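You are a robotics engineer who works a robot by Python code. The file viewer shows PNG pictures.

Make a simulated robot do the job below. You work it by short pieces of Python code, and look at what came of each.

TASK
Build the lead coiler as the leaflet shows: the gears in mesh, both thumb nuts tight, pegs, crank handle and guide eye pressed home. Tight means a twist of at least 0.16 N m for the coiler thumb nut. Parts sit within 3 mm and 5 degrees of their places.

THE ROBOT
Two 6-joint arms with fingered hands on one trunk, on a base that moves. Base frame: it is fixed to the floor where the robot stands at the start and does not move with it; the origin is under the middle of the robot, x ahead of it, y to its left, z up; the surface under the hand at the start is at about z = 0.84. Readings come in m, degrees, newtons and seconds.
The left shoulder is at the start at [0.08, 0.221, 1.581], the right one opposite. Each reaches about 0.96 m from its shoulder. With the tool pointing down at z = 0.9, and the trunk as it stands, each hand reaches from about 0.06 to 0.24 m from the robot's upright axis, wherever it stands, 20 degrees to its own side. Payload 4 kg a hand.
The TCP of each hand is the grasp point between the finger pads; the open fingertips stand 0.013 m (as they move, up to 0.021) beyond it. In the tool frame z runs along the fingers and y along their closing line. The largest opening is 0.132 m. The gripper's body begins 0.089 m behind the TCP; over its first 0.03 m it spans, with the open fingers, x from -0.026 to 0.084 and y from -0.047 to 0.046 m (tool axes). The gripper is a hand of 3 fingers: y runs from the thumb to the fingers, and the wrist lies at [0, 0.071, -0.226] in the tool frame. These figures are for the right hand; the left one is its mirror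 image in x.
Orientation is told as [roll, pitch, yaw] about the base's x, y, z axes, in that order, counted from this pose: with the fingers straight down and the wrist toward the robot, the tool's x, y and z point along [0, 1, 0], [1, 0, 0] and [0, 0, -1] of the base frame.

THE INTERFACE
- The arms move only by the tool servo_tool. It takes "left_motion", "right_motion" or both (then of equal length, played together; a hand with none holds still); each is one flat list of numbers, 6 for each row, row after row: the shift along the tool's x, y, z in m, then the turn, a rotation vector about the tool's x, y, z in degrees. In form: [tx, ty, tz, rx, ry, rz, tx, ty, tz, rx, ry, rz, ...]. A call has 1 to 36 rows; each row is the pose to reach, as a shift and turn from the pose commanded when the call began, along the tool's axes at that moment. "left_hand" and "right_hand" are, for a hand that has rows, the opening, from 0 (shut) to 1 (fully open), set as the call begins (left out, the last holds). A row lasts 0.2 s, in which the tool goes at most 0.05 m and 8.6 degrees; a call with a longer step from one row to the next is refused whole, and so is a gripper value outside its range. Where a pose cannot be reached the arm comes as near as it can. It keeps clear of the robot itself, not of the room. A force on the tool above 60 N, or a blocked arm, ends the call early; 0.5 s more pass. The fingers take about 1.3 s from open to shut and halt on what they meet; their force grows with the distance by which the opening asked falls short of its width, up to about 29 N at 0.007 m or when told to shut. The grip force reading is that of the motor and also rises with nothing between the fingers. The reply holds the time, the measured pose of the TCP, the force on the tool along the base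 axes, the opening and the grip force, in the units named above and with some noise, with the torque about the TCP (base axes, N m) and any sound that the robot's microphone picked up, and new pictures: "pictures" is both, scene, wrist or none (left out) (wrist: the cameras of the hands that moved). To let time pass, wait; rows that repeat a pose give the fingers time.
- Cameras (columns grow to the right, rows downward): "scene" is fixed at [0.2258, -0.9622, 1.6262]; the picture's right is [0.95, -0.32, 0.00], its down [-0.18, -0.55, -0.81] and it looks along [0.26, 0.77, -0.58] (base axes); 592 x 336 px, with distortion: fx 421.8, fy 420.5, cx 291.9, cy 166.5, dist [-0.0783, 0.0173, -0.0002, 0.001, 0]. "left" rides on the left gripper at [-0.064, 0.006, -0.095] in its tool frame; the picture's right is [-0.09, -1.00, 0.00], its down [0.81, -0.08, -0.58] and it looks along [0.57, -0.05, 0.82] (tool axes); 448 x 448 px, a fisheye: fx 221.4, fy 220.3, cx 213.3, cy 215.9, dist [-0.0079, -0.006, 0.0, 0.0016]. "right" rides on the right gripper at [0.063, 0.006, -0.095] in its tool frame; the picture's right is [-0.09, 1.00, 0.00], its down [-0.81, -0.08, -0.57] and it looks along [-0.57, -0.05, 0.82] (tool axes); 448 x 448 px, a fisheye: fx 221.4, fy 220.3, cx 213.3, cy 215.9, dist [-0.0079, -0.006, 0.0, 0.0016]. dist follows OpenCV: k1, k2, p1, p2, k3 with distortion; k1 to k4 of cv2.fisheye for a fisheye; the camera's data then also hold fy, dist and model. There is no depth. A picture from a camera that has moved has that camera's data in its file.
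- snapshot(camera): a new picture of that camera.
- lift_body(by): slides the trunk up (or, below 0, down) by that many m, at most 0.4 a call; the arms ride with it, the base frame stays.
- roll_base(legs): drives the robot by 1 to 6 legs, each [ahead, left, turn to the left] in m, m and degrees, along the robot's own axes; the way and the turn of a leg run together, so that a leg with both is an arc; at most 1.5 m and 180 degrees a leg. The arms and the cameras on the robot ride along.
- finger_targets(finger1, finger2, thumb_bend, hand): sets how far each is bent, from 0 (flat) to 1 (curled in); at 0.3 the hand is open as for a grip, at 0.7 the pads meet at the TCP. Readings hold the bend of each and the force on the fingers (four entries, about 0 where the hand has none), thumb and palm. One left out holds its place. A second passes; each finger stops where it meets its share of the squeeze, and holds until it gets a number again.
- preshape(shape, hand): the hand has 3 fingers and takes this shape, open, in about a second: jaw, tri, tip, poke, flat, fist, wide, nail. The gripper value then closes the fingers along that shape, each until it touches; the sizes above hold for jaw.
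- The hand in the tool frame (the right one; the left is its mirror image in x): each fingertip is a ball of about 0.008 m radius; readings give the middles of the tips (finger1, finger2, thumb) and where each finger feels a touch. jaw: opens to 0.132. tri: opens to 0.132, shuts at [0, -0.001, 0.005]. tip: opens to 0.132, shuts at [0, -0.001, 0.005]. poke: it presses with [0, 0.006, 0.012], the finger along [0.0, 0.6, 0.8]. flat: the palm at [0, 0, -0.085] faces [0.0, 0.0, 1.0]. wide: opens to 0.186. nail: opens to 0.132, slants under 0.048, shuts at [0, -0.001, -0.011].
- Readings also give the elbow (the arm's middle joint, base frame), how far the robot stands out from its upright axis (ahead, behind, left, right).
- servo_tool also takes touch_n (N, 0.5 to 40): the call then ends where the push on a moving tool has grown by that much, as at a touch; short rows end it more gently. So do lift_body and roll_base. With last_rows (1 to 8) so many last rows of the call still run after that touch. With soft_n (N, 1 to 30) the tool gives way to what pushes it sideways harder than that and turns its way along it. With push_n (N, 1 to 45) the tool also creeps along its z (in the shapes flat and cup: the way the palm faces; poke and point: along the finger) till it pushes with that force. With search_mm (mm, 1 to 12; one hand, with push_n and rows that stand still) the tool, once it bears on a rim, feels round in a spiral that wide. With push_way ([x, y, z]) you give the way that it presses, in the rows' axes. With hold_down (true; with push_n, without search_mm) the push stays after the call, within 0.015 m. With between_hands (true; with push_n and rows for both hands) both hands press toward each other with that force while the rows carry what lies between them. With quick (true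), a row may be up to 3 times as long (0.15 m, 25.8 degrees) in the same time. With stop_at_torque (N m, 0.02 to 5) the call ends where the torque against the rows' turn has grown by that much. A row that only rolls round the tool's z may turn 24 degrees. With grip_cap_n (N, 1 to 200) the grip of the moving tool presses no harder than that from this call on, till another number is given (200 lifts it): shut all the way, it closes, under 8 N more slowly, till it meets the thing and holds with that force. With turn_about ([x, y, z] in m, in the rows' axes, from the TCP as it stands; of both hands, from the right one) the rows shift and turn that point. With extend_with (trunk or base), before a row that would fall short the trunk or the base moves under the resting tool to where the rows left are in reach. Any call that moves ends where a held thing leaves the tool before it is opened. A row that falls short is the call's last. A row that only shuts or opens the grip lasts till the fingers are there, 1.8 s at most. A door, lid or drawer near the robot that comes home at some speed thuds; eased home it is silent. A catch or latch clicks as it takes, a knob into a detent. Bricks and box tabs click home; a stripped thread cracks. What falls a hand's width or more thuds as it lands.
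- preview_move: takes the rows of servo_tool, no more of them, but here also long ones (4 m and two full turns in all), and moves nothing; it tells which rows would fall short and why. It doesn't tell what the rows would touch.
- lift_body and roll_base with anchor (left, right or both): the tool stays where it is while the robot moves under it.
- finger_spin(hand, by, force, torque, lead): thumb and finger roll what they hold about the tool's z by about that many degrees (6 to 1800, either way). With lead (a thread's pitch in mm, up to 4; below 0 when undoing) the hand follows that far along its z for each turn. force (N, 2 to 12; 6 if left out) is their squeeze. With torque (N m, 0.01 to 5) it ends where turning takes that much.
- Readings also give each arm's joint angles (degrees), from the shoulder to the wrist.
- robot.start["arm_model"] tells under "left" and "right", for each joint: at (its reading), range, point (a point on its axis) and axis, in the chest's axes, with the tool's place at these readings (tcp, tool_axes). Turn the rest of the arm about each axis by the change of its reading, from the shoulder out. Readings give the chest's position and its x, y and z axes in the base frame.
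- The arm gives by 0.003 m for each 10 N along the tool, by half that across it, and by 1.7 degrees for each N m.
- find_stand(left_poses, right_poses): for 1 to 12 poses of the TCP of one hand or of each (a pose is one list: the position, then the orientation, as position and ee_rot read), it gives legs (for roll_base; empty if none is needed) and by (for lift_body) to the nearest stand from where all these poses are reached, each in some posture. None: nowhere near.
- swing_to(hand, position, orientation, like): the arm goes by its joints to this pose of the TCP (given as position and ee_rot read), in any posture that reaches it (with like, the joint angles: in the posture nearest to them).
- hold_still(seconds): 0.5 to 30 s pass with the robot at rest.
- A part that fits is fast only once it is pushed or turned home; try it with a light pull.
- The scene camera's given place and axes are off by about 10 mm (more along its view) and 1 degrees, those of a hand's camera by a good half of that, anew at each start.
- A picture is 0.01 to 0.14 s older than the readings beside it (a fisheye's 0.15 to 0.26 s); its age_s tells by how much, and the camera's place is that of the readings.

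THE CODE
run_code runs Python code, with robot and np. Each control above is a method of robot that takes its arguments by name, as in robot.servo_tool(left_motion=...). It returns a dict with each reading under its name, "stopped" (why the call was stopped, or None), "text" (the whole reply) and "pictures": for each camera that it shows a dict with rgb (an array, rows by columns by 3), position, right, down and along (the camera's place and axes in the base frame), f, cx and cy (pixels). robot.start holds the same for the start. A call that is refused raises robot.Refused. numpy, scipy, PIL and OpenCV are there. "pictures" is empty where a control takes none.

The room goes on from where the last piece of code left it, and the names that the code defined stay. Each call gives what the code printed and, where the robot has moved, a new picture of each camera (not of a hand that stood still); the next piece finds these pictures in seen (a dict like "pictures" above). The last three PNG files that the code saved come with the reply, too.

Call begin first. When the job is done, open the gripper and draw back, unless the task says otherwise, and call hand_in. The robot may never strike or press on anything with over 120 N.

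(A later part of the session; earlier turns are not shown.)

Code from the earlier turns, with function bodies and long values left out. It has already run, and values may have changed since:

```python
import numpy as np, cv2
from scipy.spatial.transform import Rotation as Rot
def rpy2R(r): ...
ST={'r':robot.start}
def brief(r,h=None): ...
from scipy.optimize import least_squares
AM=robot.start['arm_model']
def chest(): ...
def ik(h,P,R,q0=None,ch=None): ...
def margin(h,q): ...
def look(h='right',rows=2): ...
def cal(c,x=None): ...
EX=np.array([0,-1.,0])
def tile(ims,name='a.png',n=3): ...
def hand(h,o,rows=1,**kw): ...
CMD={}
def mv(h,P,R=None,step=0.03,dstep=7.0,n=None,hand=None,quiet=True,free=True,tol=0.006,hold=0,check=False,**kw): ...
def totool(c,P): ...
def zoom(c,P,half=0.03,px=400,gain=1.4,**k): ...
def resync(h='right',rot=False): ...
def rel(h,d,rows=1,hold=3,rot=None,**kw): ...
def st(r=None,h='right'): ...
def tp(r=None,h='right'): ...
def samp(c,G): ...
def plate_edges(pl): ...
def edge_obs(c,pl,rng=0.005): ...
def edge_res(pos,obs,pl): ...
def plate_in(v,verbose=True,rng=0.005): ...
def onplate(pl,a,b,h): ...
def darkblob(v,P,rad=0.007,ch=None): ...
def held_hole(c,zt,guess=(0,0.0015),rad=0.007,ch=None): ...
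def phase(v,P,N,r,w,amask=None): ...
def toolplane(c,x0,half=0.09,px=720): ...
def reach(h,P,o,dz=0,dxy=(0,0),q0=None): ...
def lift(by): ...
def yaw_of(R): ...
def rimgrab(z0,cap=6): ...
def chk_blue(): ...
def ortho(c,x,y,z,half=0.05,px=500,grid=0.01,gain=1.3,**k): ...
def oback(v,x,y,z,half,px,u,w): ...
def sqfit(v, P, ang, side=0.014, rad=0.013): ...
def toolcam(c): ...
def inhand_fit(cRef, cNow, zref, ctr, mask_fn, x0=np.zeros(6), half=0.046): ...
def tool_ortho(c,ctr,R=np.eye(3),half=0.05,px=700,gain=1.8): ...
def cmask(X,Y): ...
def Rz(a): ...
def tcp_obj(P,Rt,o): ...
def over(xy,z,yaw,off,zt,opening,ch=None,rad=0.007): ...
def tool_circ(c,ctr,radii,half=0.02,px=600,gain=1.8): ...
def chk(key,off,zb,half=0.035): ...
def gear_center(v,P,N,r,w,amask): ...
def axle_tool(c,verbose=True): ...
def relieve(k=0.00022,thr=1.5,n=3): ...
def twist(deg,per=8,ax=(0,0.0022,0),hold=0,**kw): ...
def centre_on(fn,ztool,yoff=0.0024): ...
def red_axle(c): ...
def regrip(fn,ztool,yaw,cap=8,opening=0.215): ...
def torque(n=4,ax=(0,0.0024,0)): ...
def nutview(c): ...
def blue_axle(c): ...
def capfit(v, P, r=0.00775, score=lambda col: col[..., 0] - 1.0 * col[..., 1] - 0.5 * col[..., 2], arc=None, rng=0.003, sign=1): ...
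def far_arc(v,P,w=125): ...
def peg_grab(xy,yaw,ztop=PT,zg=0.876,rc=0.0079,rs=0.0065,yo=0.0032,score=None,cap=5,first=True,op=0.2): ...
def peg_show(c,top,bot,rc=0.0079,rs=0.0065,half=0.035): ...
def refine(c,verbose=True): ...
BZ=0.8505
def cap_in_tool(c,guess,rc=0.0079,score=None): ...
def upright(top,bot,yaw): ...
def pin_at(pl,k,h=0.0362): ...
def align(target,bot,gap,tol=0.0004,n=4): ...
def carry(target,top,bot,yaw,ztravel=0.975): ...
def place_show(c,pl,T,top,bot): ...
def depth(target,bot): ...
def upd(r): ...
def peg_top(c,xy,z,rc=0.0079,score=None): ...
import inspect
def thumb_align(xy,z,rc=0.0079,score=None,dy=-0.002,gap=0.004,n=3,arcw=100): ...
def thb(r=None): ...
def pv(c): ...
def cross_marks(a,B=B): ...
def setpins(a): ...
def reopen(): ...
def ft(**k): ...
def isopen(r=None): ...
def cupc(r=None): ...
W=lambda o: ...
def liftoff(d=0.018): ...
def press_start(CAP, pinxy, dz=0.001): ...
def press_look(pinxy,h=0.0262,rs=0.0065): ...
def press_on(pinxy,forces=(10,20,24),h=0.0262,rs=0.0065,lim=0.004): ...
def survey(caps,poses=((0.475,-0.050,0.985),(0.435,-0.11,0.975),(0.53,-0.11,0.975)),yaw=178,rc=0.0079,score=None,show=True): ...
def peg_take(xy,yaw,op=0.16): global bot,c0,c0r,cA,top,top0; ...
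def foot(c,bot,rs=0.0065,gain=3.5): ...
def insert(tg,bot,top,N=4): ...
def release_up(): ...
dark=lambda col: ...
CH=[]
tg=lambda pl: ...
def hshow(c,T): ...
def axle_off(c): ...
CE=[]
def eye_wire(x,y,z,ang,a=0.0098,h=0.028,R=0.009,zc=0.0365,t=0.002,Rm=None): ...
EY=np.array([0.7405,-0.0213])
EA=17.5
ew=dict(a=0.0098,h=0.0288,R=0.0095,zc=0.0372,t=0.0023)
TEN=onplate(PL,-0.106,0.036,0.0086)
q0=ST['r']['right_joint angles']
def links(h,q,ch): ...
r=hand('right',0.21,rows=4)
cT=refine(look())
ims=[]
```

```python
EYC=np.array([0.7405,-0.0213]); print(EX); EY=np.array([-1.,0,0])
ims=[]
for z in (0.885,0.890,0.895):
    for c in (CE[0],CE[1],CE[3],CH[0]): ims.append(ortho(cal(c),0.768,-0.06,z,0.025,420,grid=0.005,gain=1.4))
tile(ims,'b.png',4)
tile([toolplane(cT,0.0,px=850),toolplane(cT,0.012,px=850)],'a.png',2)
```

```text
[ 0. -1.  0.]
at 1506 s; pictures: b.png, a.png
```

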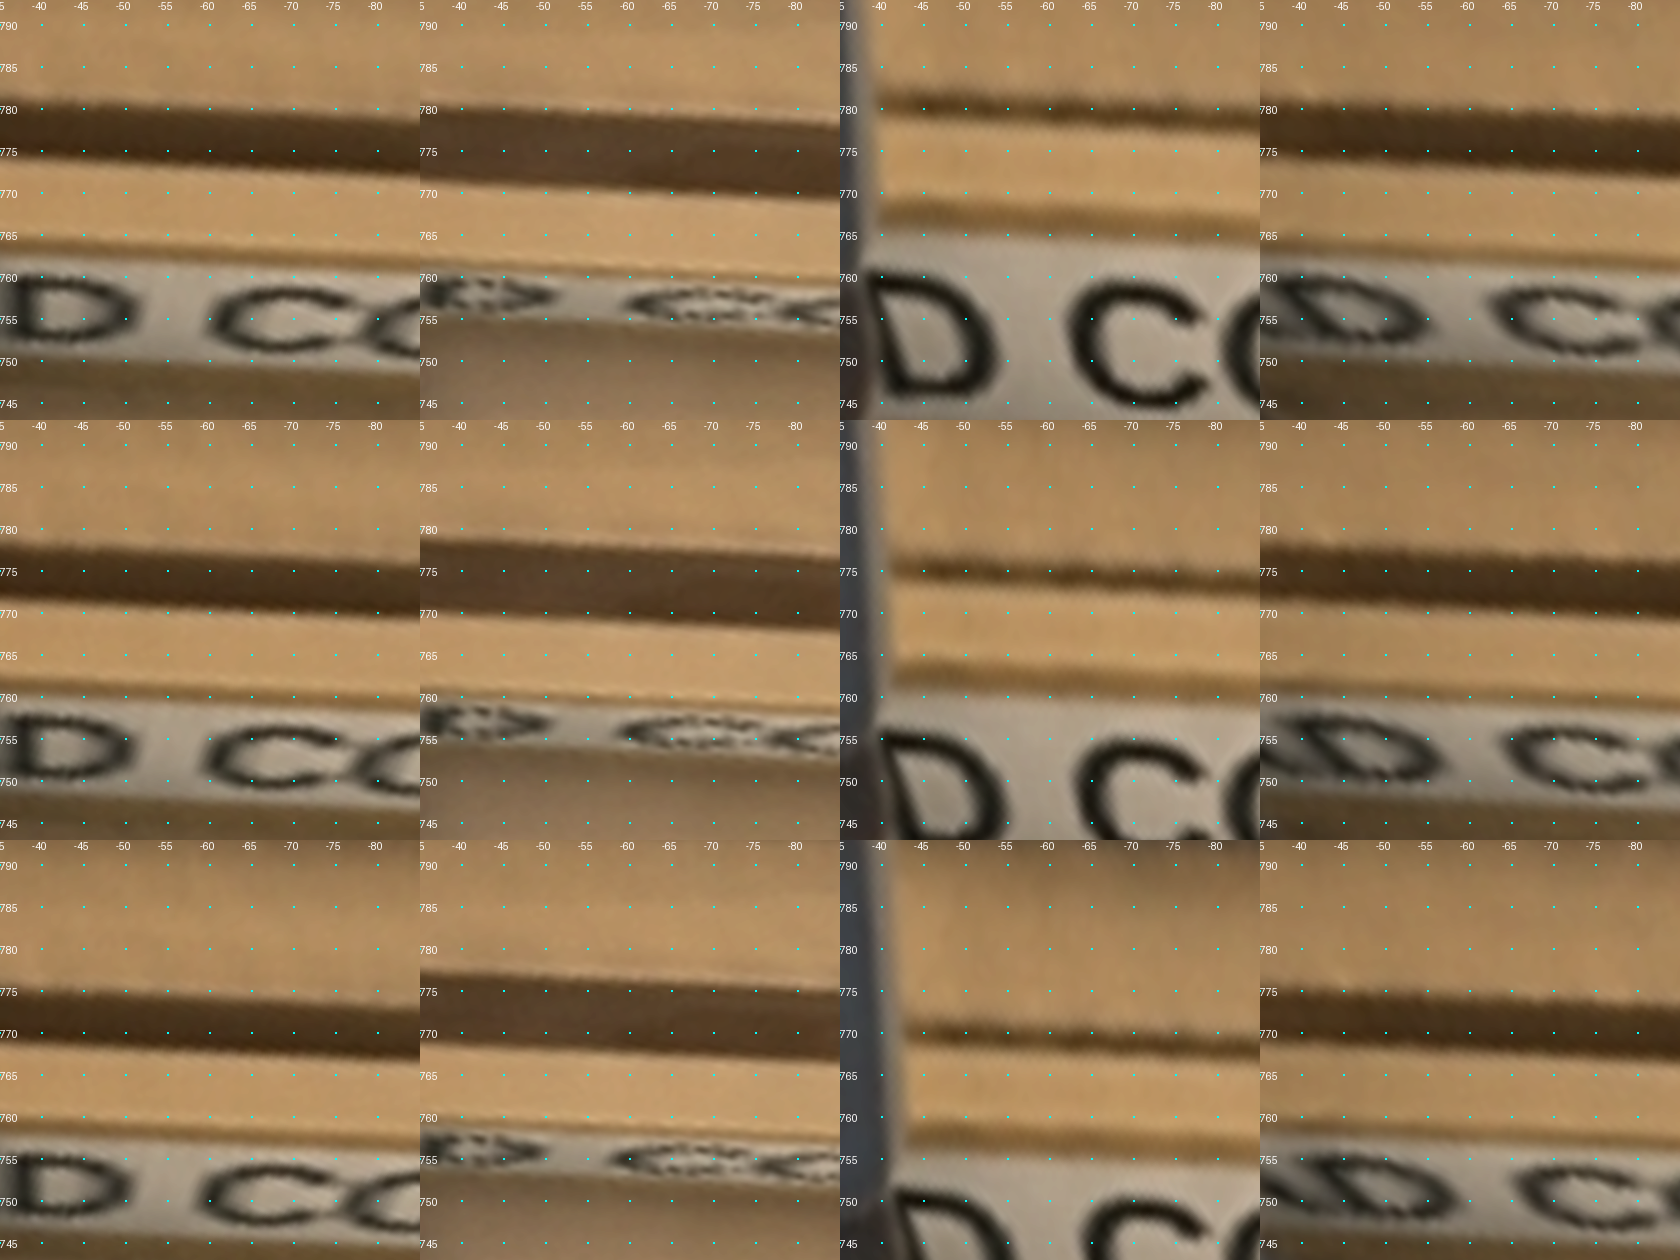

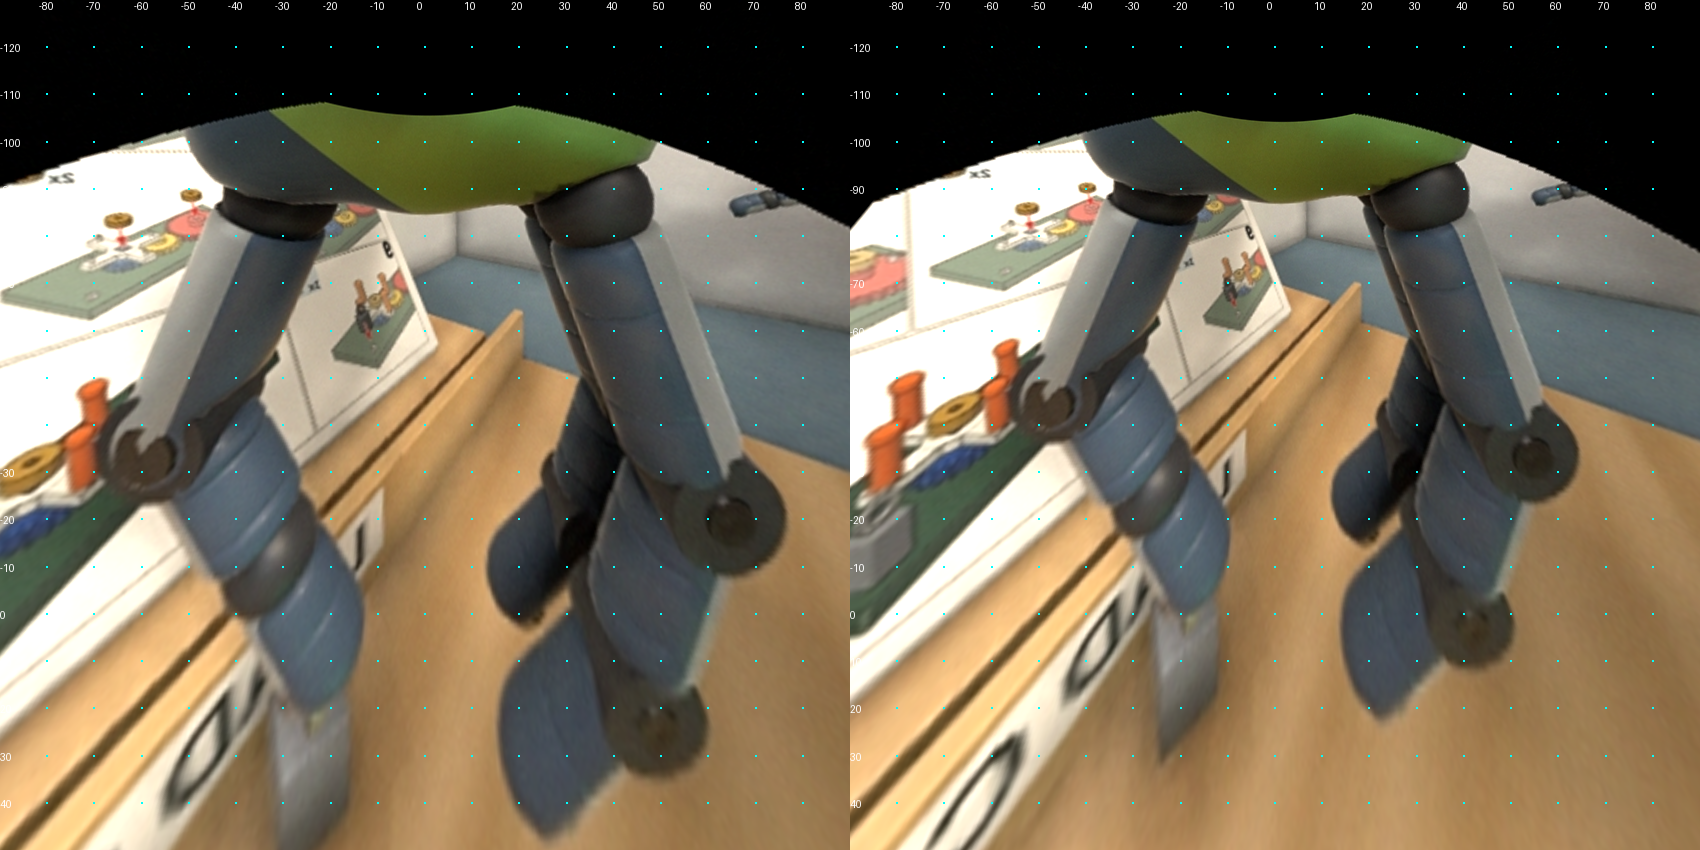

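```python
LEAN=Rot.from_rotvec([0,np.radians(-15),0]).as_matrix()
RG=rpy2R([0,0,EA+90])@LEAN
GO=np.array([0,-0.0003,0.0045])   # block axis at ball level, in the tool
PG=np.array([*EYC,0.870+0.0011])-RG@GO; print(PG,RG[:,2])
ch=chest()
for z in (0,0.06):
    q,e=ik('right',PG+[0,0,z],RG); print(np.round(q),e,margin('right',q))
RPL=rpy2R([0,0,177.4])@LEAN
for dz in (0,0.1,0.195,0.28):
    o=[]
    for z in (0.889,0.96):
        q,e=ik('right',np.array([*TEN[:2],z]),RPL,[-12,0,0,110,-10,-80,-160],(ch[0]+[0,0,dz],ch[1])); o.append((round(margin('right',q)),round(e,2)))
    print(dz,o,np.round(q))
mv('right',PG+[-0.02,0,0.075],RG,step=0.012,dstep=5,check=True)
mv('right',PG+[0,0,0.050],RG,step=0.008,check=True); st()
c=refine(look()); v=cal(c)
tile([zoom(v,[*EYC,0.878],0.04,900,gain=2.2,marks=eye_wire(*EYC,BZ,EA,**ew))],'b.png',1)
```

```text
[ 0.7393 -0.0214  0.8754] [ 0.2468  0.0778 -0.9659]
[-23.  45.   0.  58. -41. -92. -85.] 4.915963661028093e-14 22.776418212637324
[-23.  48.   0.  64. -42. -98. -90.] 4.2538352450380565e-14 16.689159233081057
0 [(0, np.float64(0.0)), (-5, np.float64(0.0))] [  -0.    4.    0.  142.   10. -104. -165.]
0.1 [(1, np.float64(0.0)), (3, np.float64(0.0))] [  -0.   -8.    0.  134.   10.  -84. -169.]
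0.195 [(0, np.float64(0.46)), (0, np.float64(0.0))] [  -0.  -14.    0.  122.   10.  -67. -172.]
0.28 [(0, np.float64(0.92)), (0, np.float64(0.55))] [  -2.  -15.    0.  108.    9.  -53. -172.]
t 1509.3 p [0.7394, -0.0222, 0.9249] rot [-14.9, -0.1, 107.4] Fm [0.1, 0.3, 0.1] T [-0.01, 0.03, -0.01] w 0.027 g 0.1 ff [0.0, 0.1, 0.0] |  
  refine 42 [ 0.09 -0.   -0.46] 0.07
at 1510 s; pictures: scene, right, b.png
```

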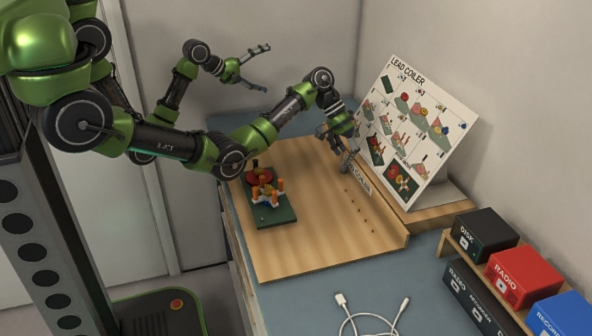

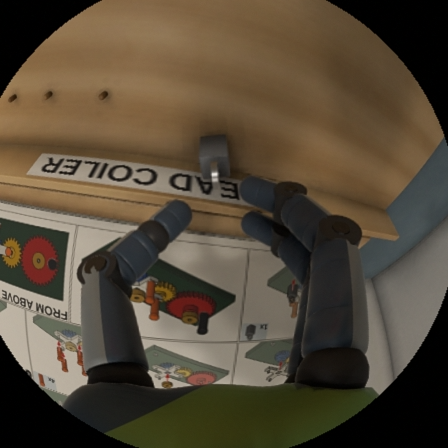

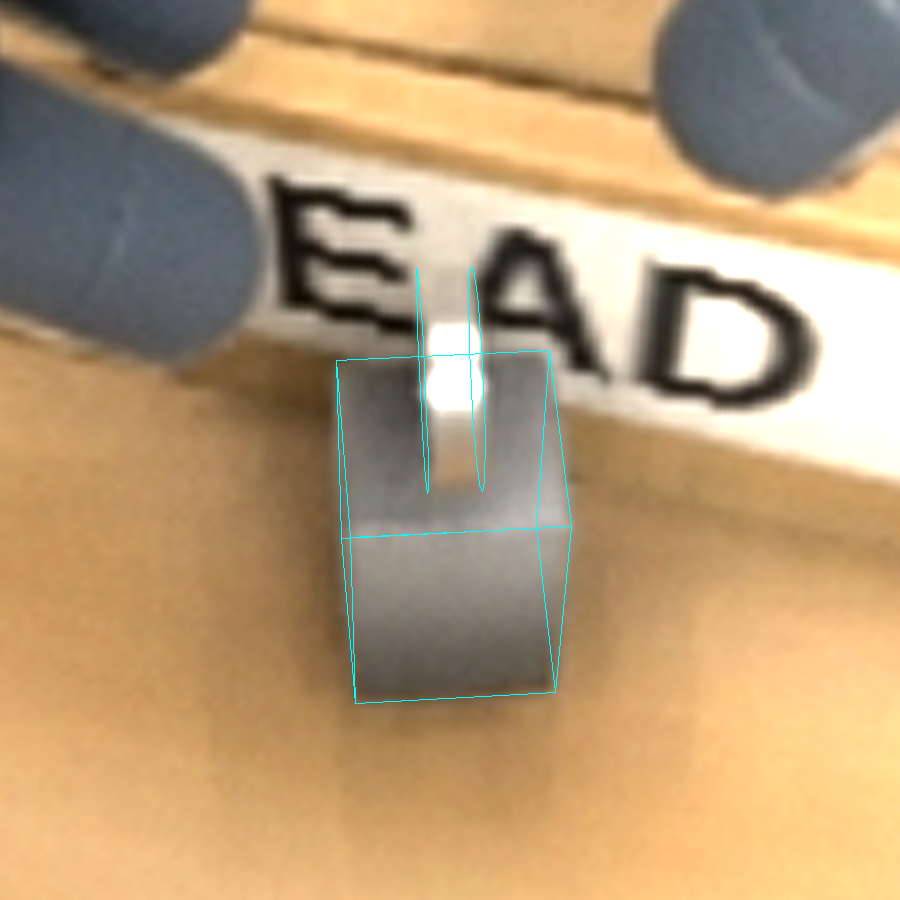

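```python
def eye_err(c):
    G=np.array([*EYC,0.870]); return G-(c['tp']+c['tR']@GO)
r=hand('right',0.3,rows=2); r=hand('right',0.205,rows=3); tp()
e=eye_err(c); print(e)
r=mv('right',CMD['right']['p']+[e[0],e[1],e[2]+0.022],step=0.004,touch_n=4,free=False); st(r); assert not r['stopped']
c=refine(look()); e=eye_err(c); print(np.round(e*1000,1)); ims=[zoom(cal(c),[*EYC,0.878],0.04,800,gain=2.2,marks=eye_wire(*EYC,BZ,EA,**ew))]
r=mv('right',CMD['right']['p']+[e[0]*0.8,e[1]*0.8,e[2]+0.0005],step=0.003,touch_n=3,free=False); st(r); tp(r)
c=refine(look()); e=eye_err(c); print(np.round(e*1000,1)); st(); tp()
ims.append(zoom(cal(c),[*EYC,0.878],0.04,800,gain=2.2,marks=eye_wire(*EYC,BZ,EA,**ew)))
tile(ims,'b.png',2)
```

```text
tips [[12.1, 20.9, 5.8], [-12.4, 20.6, 5.2], [-0.1, -22.4, 4.3]] touch []
[-0.0003  0.0012 -0.0499]
t 1513.9 p [0.7376, -0.0217, 0.8972] rot [-14.9, -0.1, 107.4] Fm [0.8, -0.6, -0.3] T [-0.03, 0.01, -0.02] w 0.0266 g 0.2 ff [0.0, 0.0, 0.1] |  
  refine 30 [ 1.4   0.73 -1.6 ] 0.11
[  0.3  -0.3 -21.1]
t 1516.3 p [0.7386, -0.0206, 0.8761] rot [-14.9, -0.1, 107.4] Fm [-0.3, 0.3, 0.5] T [-0.01, -0.04, 0.01] w 0.0266 g 0.1 ff [0.0, 0.1, 0.0] |  
   tips [[12.1, 20.9, 5.8], [-12.4, 20.6, 5.2], [-0.1, -22.4, 4.3]] touch []
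  refine 18 [ 1.04 -0.84 -1.2 ] 0.09
[-0.3 -0.  -0.5]
t 1516.8 p [0.7386, -0.0205, 0.8761] rot [-14.9, -0.1, 107.4] Fm [0.27, -0.23, -0.23] T [0.01, -0.01, 0.01] w 0.0266 g 0.0 ff [0.1, 0.0, 0.0] |  
   tips [[12.1, 20.9, 5.8], [-12.4, 20.6, 5.2], [-0.1, -22.4, 4.3]] touch []
at 1517 s; pictures: scene, right, b.png
```

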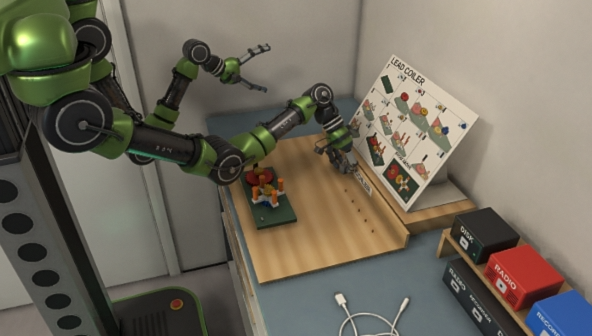

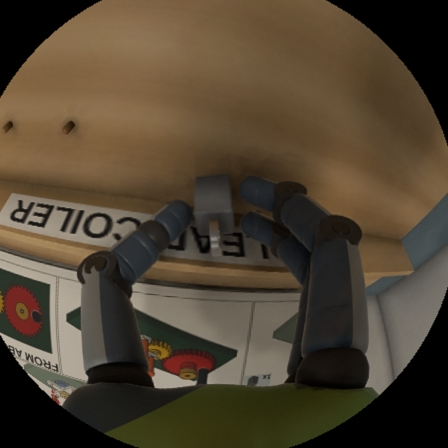

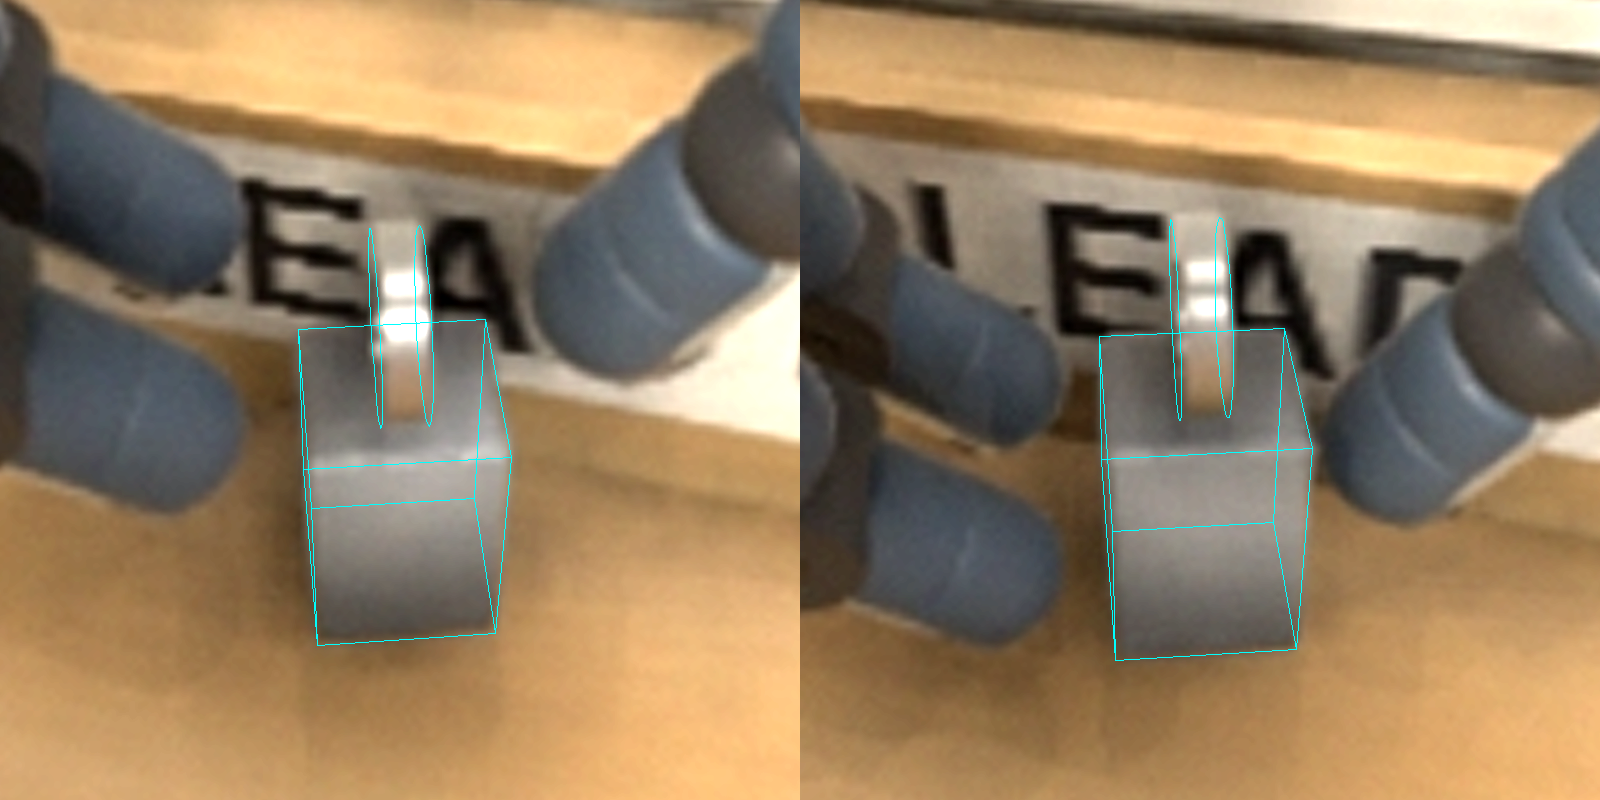

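```python
cE0=c
Eo=totool(c,[*EYC,BZ]); ER=c['tR'].T@Rz(EA)
def eshow(c,Eo,ER,half=0.03,px=800,extra=[],gain=2.2):
    o=c['tp']+c['tR']@Eo; return zoom(cal(c),c['tp']+c['tR']@np.array([0,0,0.002]),half,px,gain=gain,marks=eye_wire(*o,0,Rm=c['tR']@ER,**ew)+extra)
r=hand('right',0.0,rows=10,grip_cap_n=5); st(r); tp(r)
cE1=look(); st()
tile([eshow(cE0,Eo,ER),eshow(cE1,Eo,ER)],'b.png',2)
```

```text
t 1519.6 p [0.7386, -0.0205, 0.8761] rot [-14.9, -0.1, 107.4] Fm [-0.02, 0.03, 0.04] T [-0.01, 0.05, 0.02] w 0.0157 g 5.2 ff [2.6, 2.3, 5.2] |  
   tips [[11.4, 14.2, 4.8], [-11.8, 15.0, 4.5], [-0.8, -16.9, 3.6]] touch [[11.3, 8.8, 5.3], [-8.3, 10.0, 4.0], [-0.5, -10.1, 4.4]]
t 1520.1 p [0.7386, -0.0205, 0.8761] rot [-14.9, -0.1, 107.4] Fm [0.38, 0.0, 0.0] T [0.0, 0.0, 0.0] w 0.0157 g 5.1 ff [2.7, 2.3, 5.1] |
at 1520 s; pictures: scene, right, b.png
```

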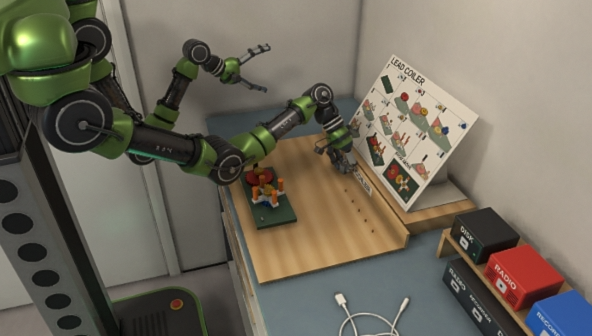

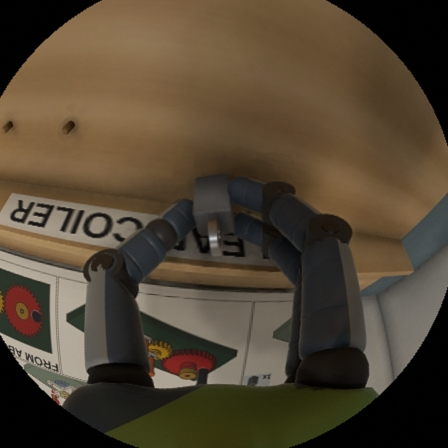

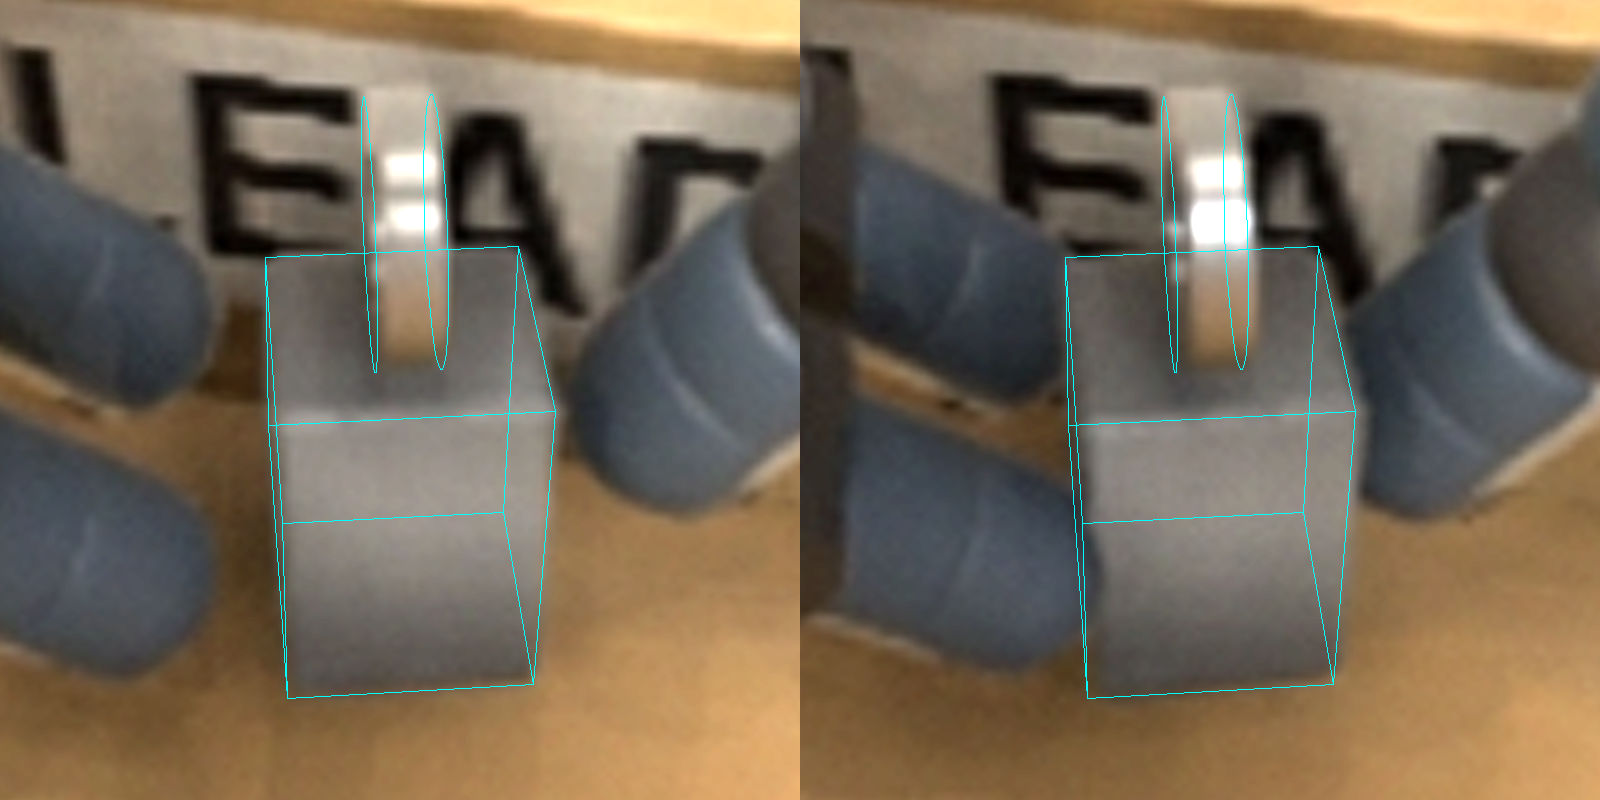

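```python
ims=[]
for cap in (10,15):
    r=hand('right',0.0,rows=6,grip_cap_n=cap); st(r); tp(r)
    c=look(); ims.append(eshow(c,Eo,ER))
cE2=c
tile(ims,'b.png',2)
```

```text
t 1521.4 p [0.7386, -0.0205, 0.8762] rot [-14.9, -0.1, 107.4] Fm [-0.07, 0.03, 0.17] T [-0.03, -0.01, -0.02] w 0.015 g 10.3 ff [4.9, 4.1, 9.3] |  
   tips [[12.1, 14.7, 6.1], [-11.8, 15.0, 4.5], [-0.8, -16.9, 3.6]] touch [[11.5, 8.9, 5.9], [-7.5, 9.6, 3.8], [0.2, -10.0, 4.1]]
t 1523.2 p [0.7386, -0.0204, 0.8764] rot [-14.9, -0.1, 107.4] Fm [0.06, 0.13, 0.2] T [0.01, 0.03, 0.02] w 0.0153 g 10.8 ff [6.3, 5.2, 10.4] |  
   tips [[12.1, 14.7, 6.1], [-11.8, 15.0, 4.5], [-0.2, -16.7, 2.7]] touch [[11.2, 8.7, 6.2], [-7.2, 11.4, 3.2], [1.3, -10.1, 3.4]]
at 1524 s; pictures: scene, b.png
```

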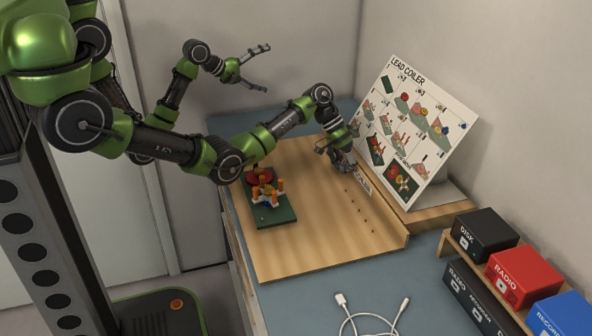

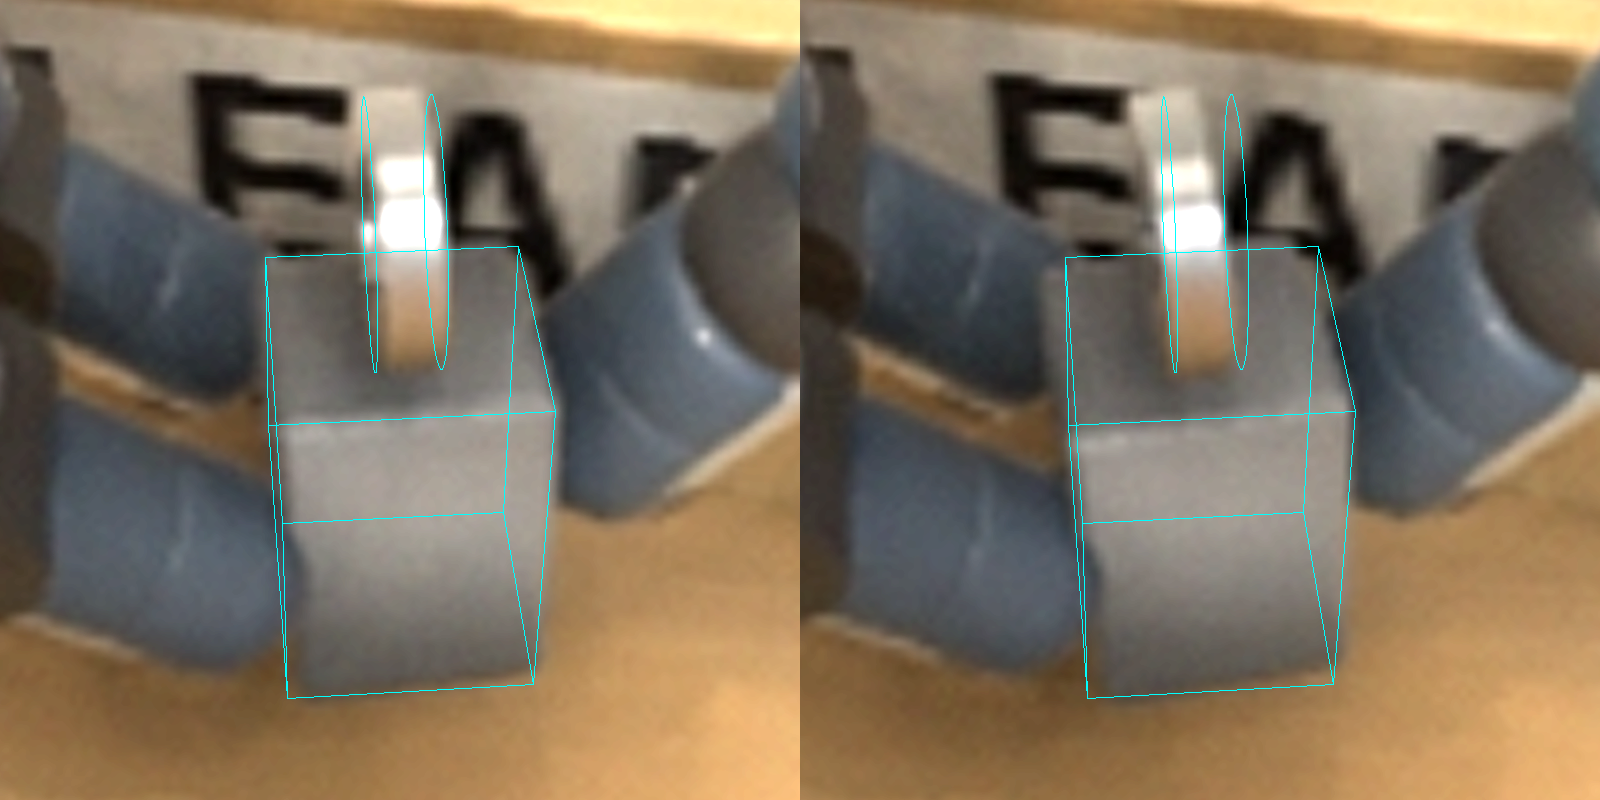

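```python
r=hand('right',0.0,rows=4,grip_cap_n=5); st(r)
r=hand('right',0.15,rows=3); r=hand('right',0.2,rows=3); st(r); tp(r)
cE0=refine(look()); print(np.round(eye_err(cE0)*1000,1))
Eo=totool(cE0,[*EYC,BZ]); ER=cE0['tR'].T@Rz(EA)
r=hand('right',0.0,rows=10,grip_cap_n=5); st(r); tp(r)
cE1=look(); st()
tile([eshow(cE0,Eo,ER),eshow(cE1,Eo,ER)],'b.png',2)
```

```text
t 1524.6 p [0.7386, -0.0205, 0.8763] rot [-14.9, -0.1, 107.4] Fm [0.15, 0.28, 0.56] T [-0.02, 0.02, 0.02] w 0.015 g 4.4 ff [3.2, 2.4, 5.0] |  
t 1526.7 p [0.7386, -0.0205, 0.8762] rot [-14.9, -0.1, 107.4] Fm [0.05, 0.03, 0.1] T [0.0, -0.01, 0.01] w 0.0254 g 0.1 ff [0.0, 0.0, 0.1] |  
   tips [[12.0, 21.6, 5.5], [-12.3, 21.4, 4.7], [0.0, -22.0, 4.1]] touch []
  refine 18 [ 1.07 -0.87 -1.22] 0.09
[-0.4  0.  -0.6]
t 1529.8 p [0.7386, -0.0205, 0.8762] rot [-14.9, -0.1, 107.4] Fm [-0.08, -0.04, 0.16] T [0.02, -0.04, 0.01] w 0.0108 g 3.4 ff [3.2, 0.6, 3.3] |  
   tips [[12.1, 15.3, 5.7], [-11.7, 7.9, 4.8], [0.7, -15.7, 4.4]] touch [[9.7, 9.2, 5.5], [-4.4, 5.1, 3.0], [1.7, -8.8, 4.0]]
t 1530.3 p [0.7386, -0.0205, 0.8762] rot [-14.9, -0.1, 107.4] Fm [0.36, -0.16, 0.05] T [0.0, -0.01, -0.02] w 0.0108 g 2.8 ff [3.1, 0.7, 3.3] |
at 1530 s; pictures: scene, right, b.png
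```

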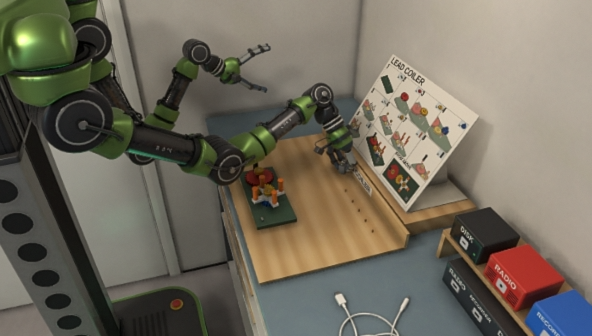

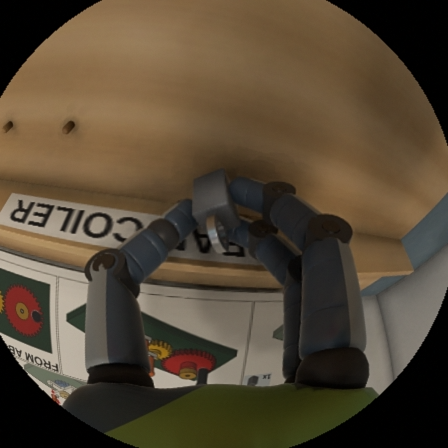

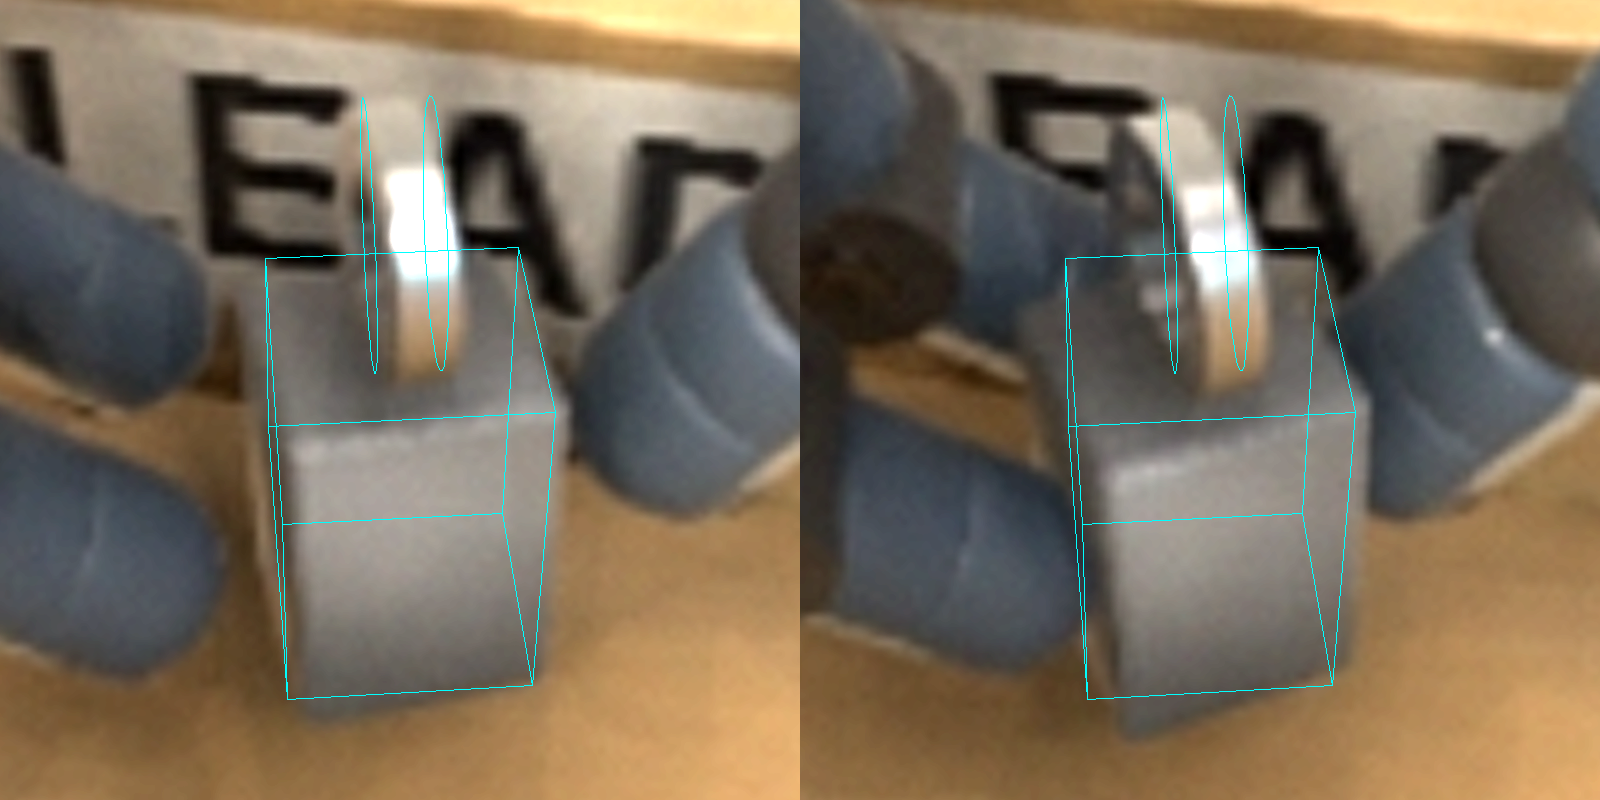

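```python
r=hand('right',0.15,rows=3); r=hand('right',0.215,rows=3); st(r); tp(r)
c=refine(look()); v=cal(c)
def eye_fit(v,o,Rm,dof='planar',rng=0.002,it=4,occ=None,verbose=True):
    # fit the block's edges; o,Rm in the frame of v
    a,h=ew['a'],ew['h']; cs=np.array([[a,a],[a,-a],[-a,-a],[-a,a]])
    for k in range(it):
        cam=Rm.T@(v['position']-o); vis={}
        for i in range(4):
            n=np.r_[(cs[i]+cs[(i+1)%4])/2/a,0]; vis[i]=(cam-n*a)@n>0
        E=[]
        for i in range(4):
            j=(i+1)%4
            E.append((np.r_[cs[i],h],np.r_[cs[j],h]))
            if vis[i]: E.append((np.r_[cs[i],0],np.r_[cs[j],0]))
            if vis[i]!=vis[(i-1)%4]: E.append((np.r_[cs[i],0],np.r_[cs[i],h]))
        obs=[]
        for A,Bq in E:
            for t in np.linspace(0.12,0.88,9):
                L=A+(Bq-A)*t; P=o+Rm@L; d=Rm@(Bq-A); d/=np.linalg.norm(d); w=P-v['position']; n=np.cross(d,w); 
                if np.linalg.norm(n)/np.linalg.norm(w)<0.2: continue
                n/=np.linalg.norm(n); s=np.linspace(-rng,rng,33)*(1 if k<2 else 0.6)
                col=np.mean([samp(v,P+d*u+n*s[:,None])[0] for u in (-0.0006,0,0.0006)],0)
                g=np.linalg.norm(np.gradient(col,axis=0),axis=1)+2*np.abs(np.gradient(col[:,0]-col[:,2])); g=np.convolve(g,[1,2,3,2,1],'same')
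                j=np.argmax(g[3:-3])+3
                if j in (3,len(s)-4): continue
                obs.append((L,n,(P+n*s[j]),min(g[j]/40,1)))
        def mk(x):
            if dof=='planar': return o+[x[0]/1000,x[1]/1000,0],Rz(x[2])@Rm
            Rn=Rot.from_rotvec(np.radians(x[3:])).as_matrix()@Rm; ctr=np.array([0,0,0.018]); return o+Rm@ctr+x[:3]/1000-Rn@ctr,Rn
        def f(x):
            o2,R2=mk(x); out=[]
            for L,n,Q,wt in obs:
                P=o2+R2@L; u=(Q-v['position']); u/=np.linalg.norm(u); D=P-v['position']; out.append(wt*1000*((D-u*(D@u))@n))
            return np.r_[out,x*(0.02 if dof=='planar' else np.array([.5,.5,.5,.1,.1,.1]))]
        s_=least_squares(f,np.zeros(3 if dof=='planar' else 6),loss='cauchy',f_scale=0.25); o,Rm=mk(s_.x)
    if verbose: print('  eye fit n',len(obs),'med',round(np.median(np.abs(s_.fun[:len(obs)])),2))
    return o,Rm
o,Rm=eye_fit(cal(cE0),np.array([0.739,-0.0217,BZ]),Rz(EA+10)); print(o,np.degrees(np.arctan2(Rm[1,0],Rm[0,0])))
im0=zoom(cal(cE0),[*EYC,0.874],0.03,800,gain=2.2,marks=eye_wire(*o,0,Rm=Rm,**ew))
o,Rm=eye_fit(v,np.array([0.738,-0.022,BZ]),Rz(EA+20)); print(o,np.degrees(np.arctan2(Rm[1,0],Rm[0,0])))
tile([im0,zoom(v,[*EYC,0.874],0.03,800,gain=2.2,marks=eye_wire(*o,0,Rm=Rm,**ew))],'b.png',2)
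```

```text
t 1532.7 p [0.7386, -0.0205, 0.8762] rot [-14.9, -0.1, 107.4] Fm [0.13, -0.18, -0.15] T [-0.03, 0.03, -0.02] w 0.028 g 0.0 ff [0.0, 0.1, 0.0] |  
   tips [[12.7, 22.5, 4.6], [-11.9, 22.9, 5.0], [0.5, -23.0, 4.5]] touch []
  refine 18 [ 1.08 -0.89 -1.22] 0.09
  eye fit n 59 med 0.17
[ 0.7392 -0.0211  0.8505] 27.955034383028877
  eye fit n 67 med 0.09
[ 0.7372 -0.0215  0.8505] 36.50971873285646
at 1533 s; pictures: scene, right, b.png
```

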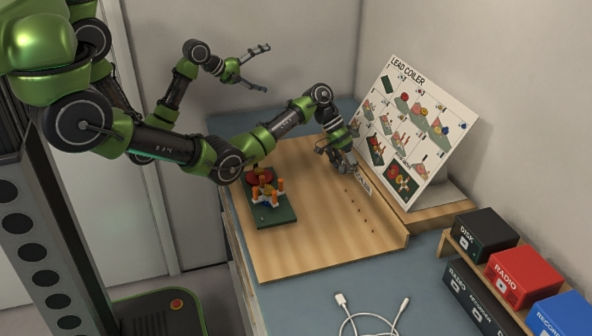

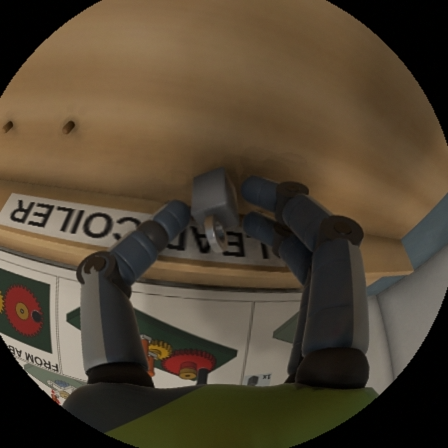

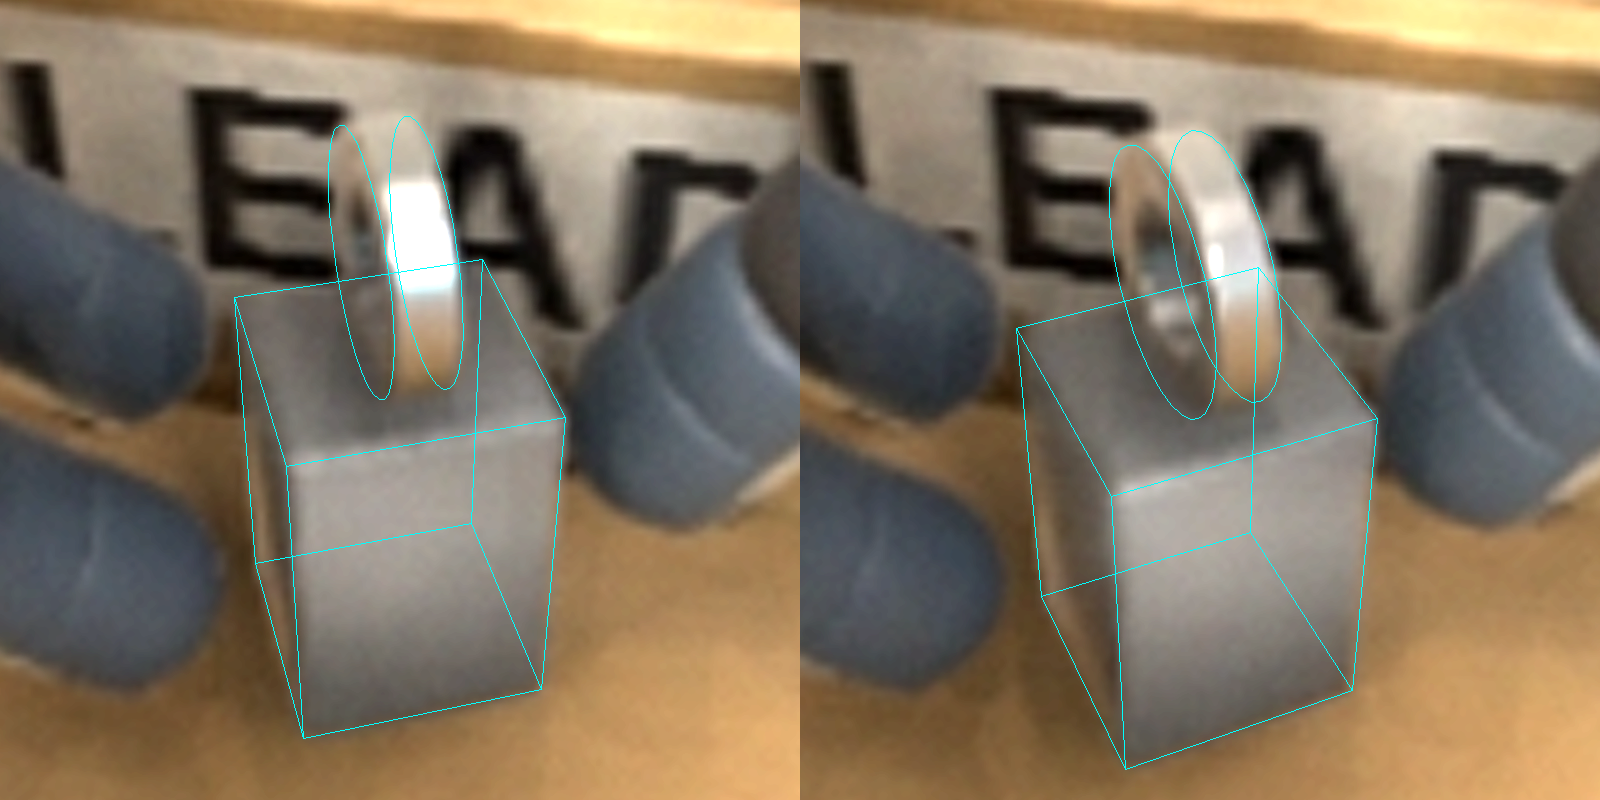

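```python
EYC=o[:2].copy(); EA=36.5
rel('right',[0,0,0.03],rows=6,hold=0)
RG=rpy2R([0,0,119])@Rot.from_rotvec([0,np.radians(-17),0]).as_matrix()
GO=np.array([-0.0011,-0.0008,0.0045]); ZB=0.8712
def eye_err(c): return np.array([*EYC,ZB])-(c['tp']+c['tR']@GO)
PG=np.array([*EYC,ZB+0.0011])-RG@GO
mv('right',PG+[-0.001,0.0008,0.026],RG,step=0.005,dstep=4,check=True,hand=0.3)
r=hand('right',0.205,rows=3); tp()
c=refine(look()); e=eye_err(c); print(np.round(e*1000,1))
r=mv('right',CMD['right']['p']+[e[0]*0.8,e[1]*0.8,e[2]+0.0003],step=0.003,touch_n=2.5,free=False); st(r); tp(r)
c=refine(look()); e=eye_err(c); print(np.round(e*1000,1)); st(); tp(); v=cal(c)
o,Rm=eye_fit(v,np.array([*EYC,BZ]),Rz(EA)); print(o,np.degrees(np.arctan2(Rm[1,0],Rm[0,0])))
tile([zoom(v,[*EYC,0.874],0.035,900,gain=2.2,marks=eye_wire(*o,0,Rm=Rm,**ew))],'b.png',2)
```

```text
tips [[11.9, 20.9, 4.5], [-12.1, 22.0, 5.4], [0.4, -23.5, 4.0]] touch []
  refine 28 [ 0.81 -0.34 -0.56] 0.07
[ -0.5  -0.2 -24.1]
t 1540.5 p [0.7332, -0.0213, 0.8763] rot [-17.2, 0.3, 119.0] Fm [-0.8, 0.0, -0.6] T [0.0, 0.0, 0.02] w 0.0279 g 0.1 ff [0.0, 0.1, 0.1] |  
   tips [[11.9, 20.9, 4.5], [-12.1, 22.0, 5.4], [0.4, -23.5, 4.0]] touch []
  refine 20 [ 0.57 -0.51 -0.82] 0.09
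[ 1.2  0.  -0.5]
t 1541.0 p [0.7329, -0.0214, 0.8765] rot [-17.2, 0.3, 119.0] Fm [-0.26, 0.0, 0.06] T [-0.03, 0.02, -0.03] w 0.0279 g 0.0 ff [0.1, 0.1, 0.0] |  
   tips [[11.9, 20.9, 4.5], [-12.1, 22.0, 5.4], [0.4, -23.5, 4.0]] touch []
  eye fit n 55 med 0.13
[ 0.737  -0.0215  0.8505] 36.30925975082118
at 1541 s; pictures: scene, right, b.png
```

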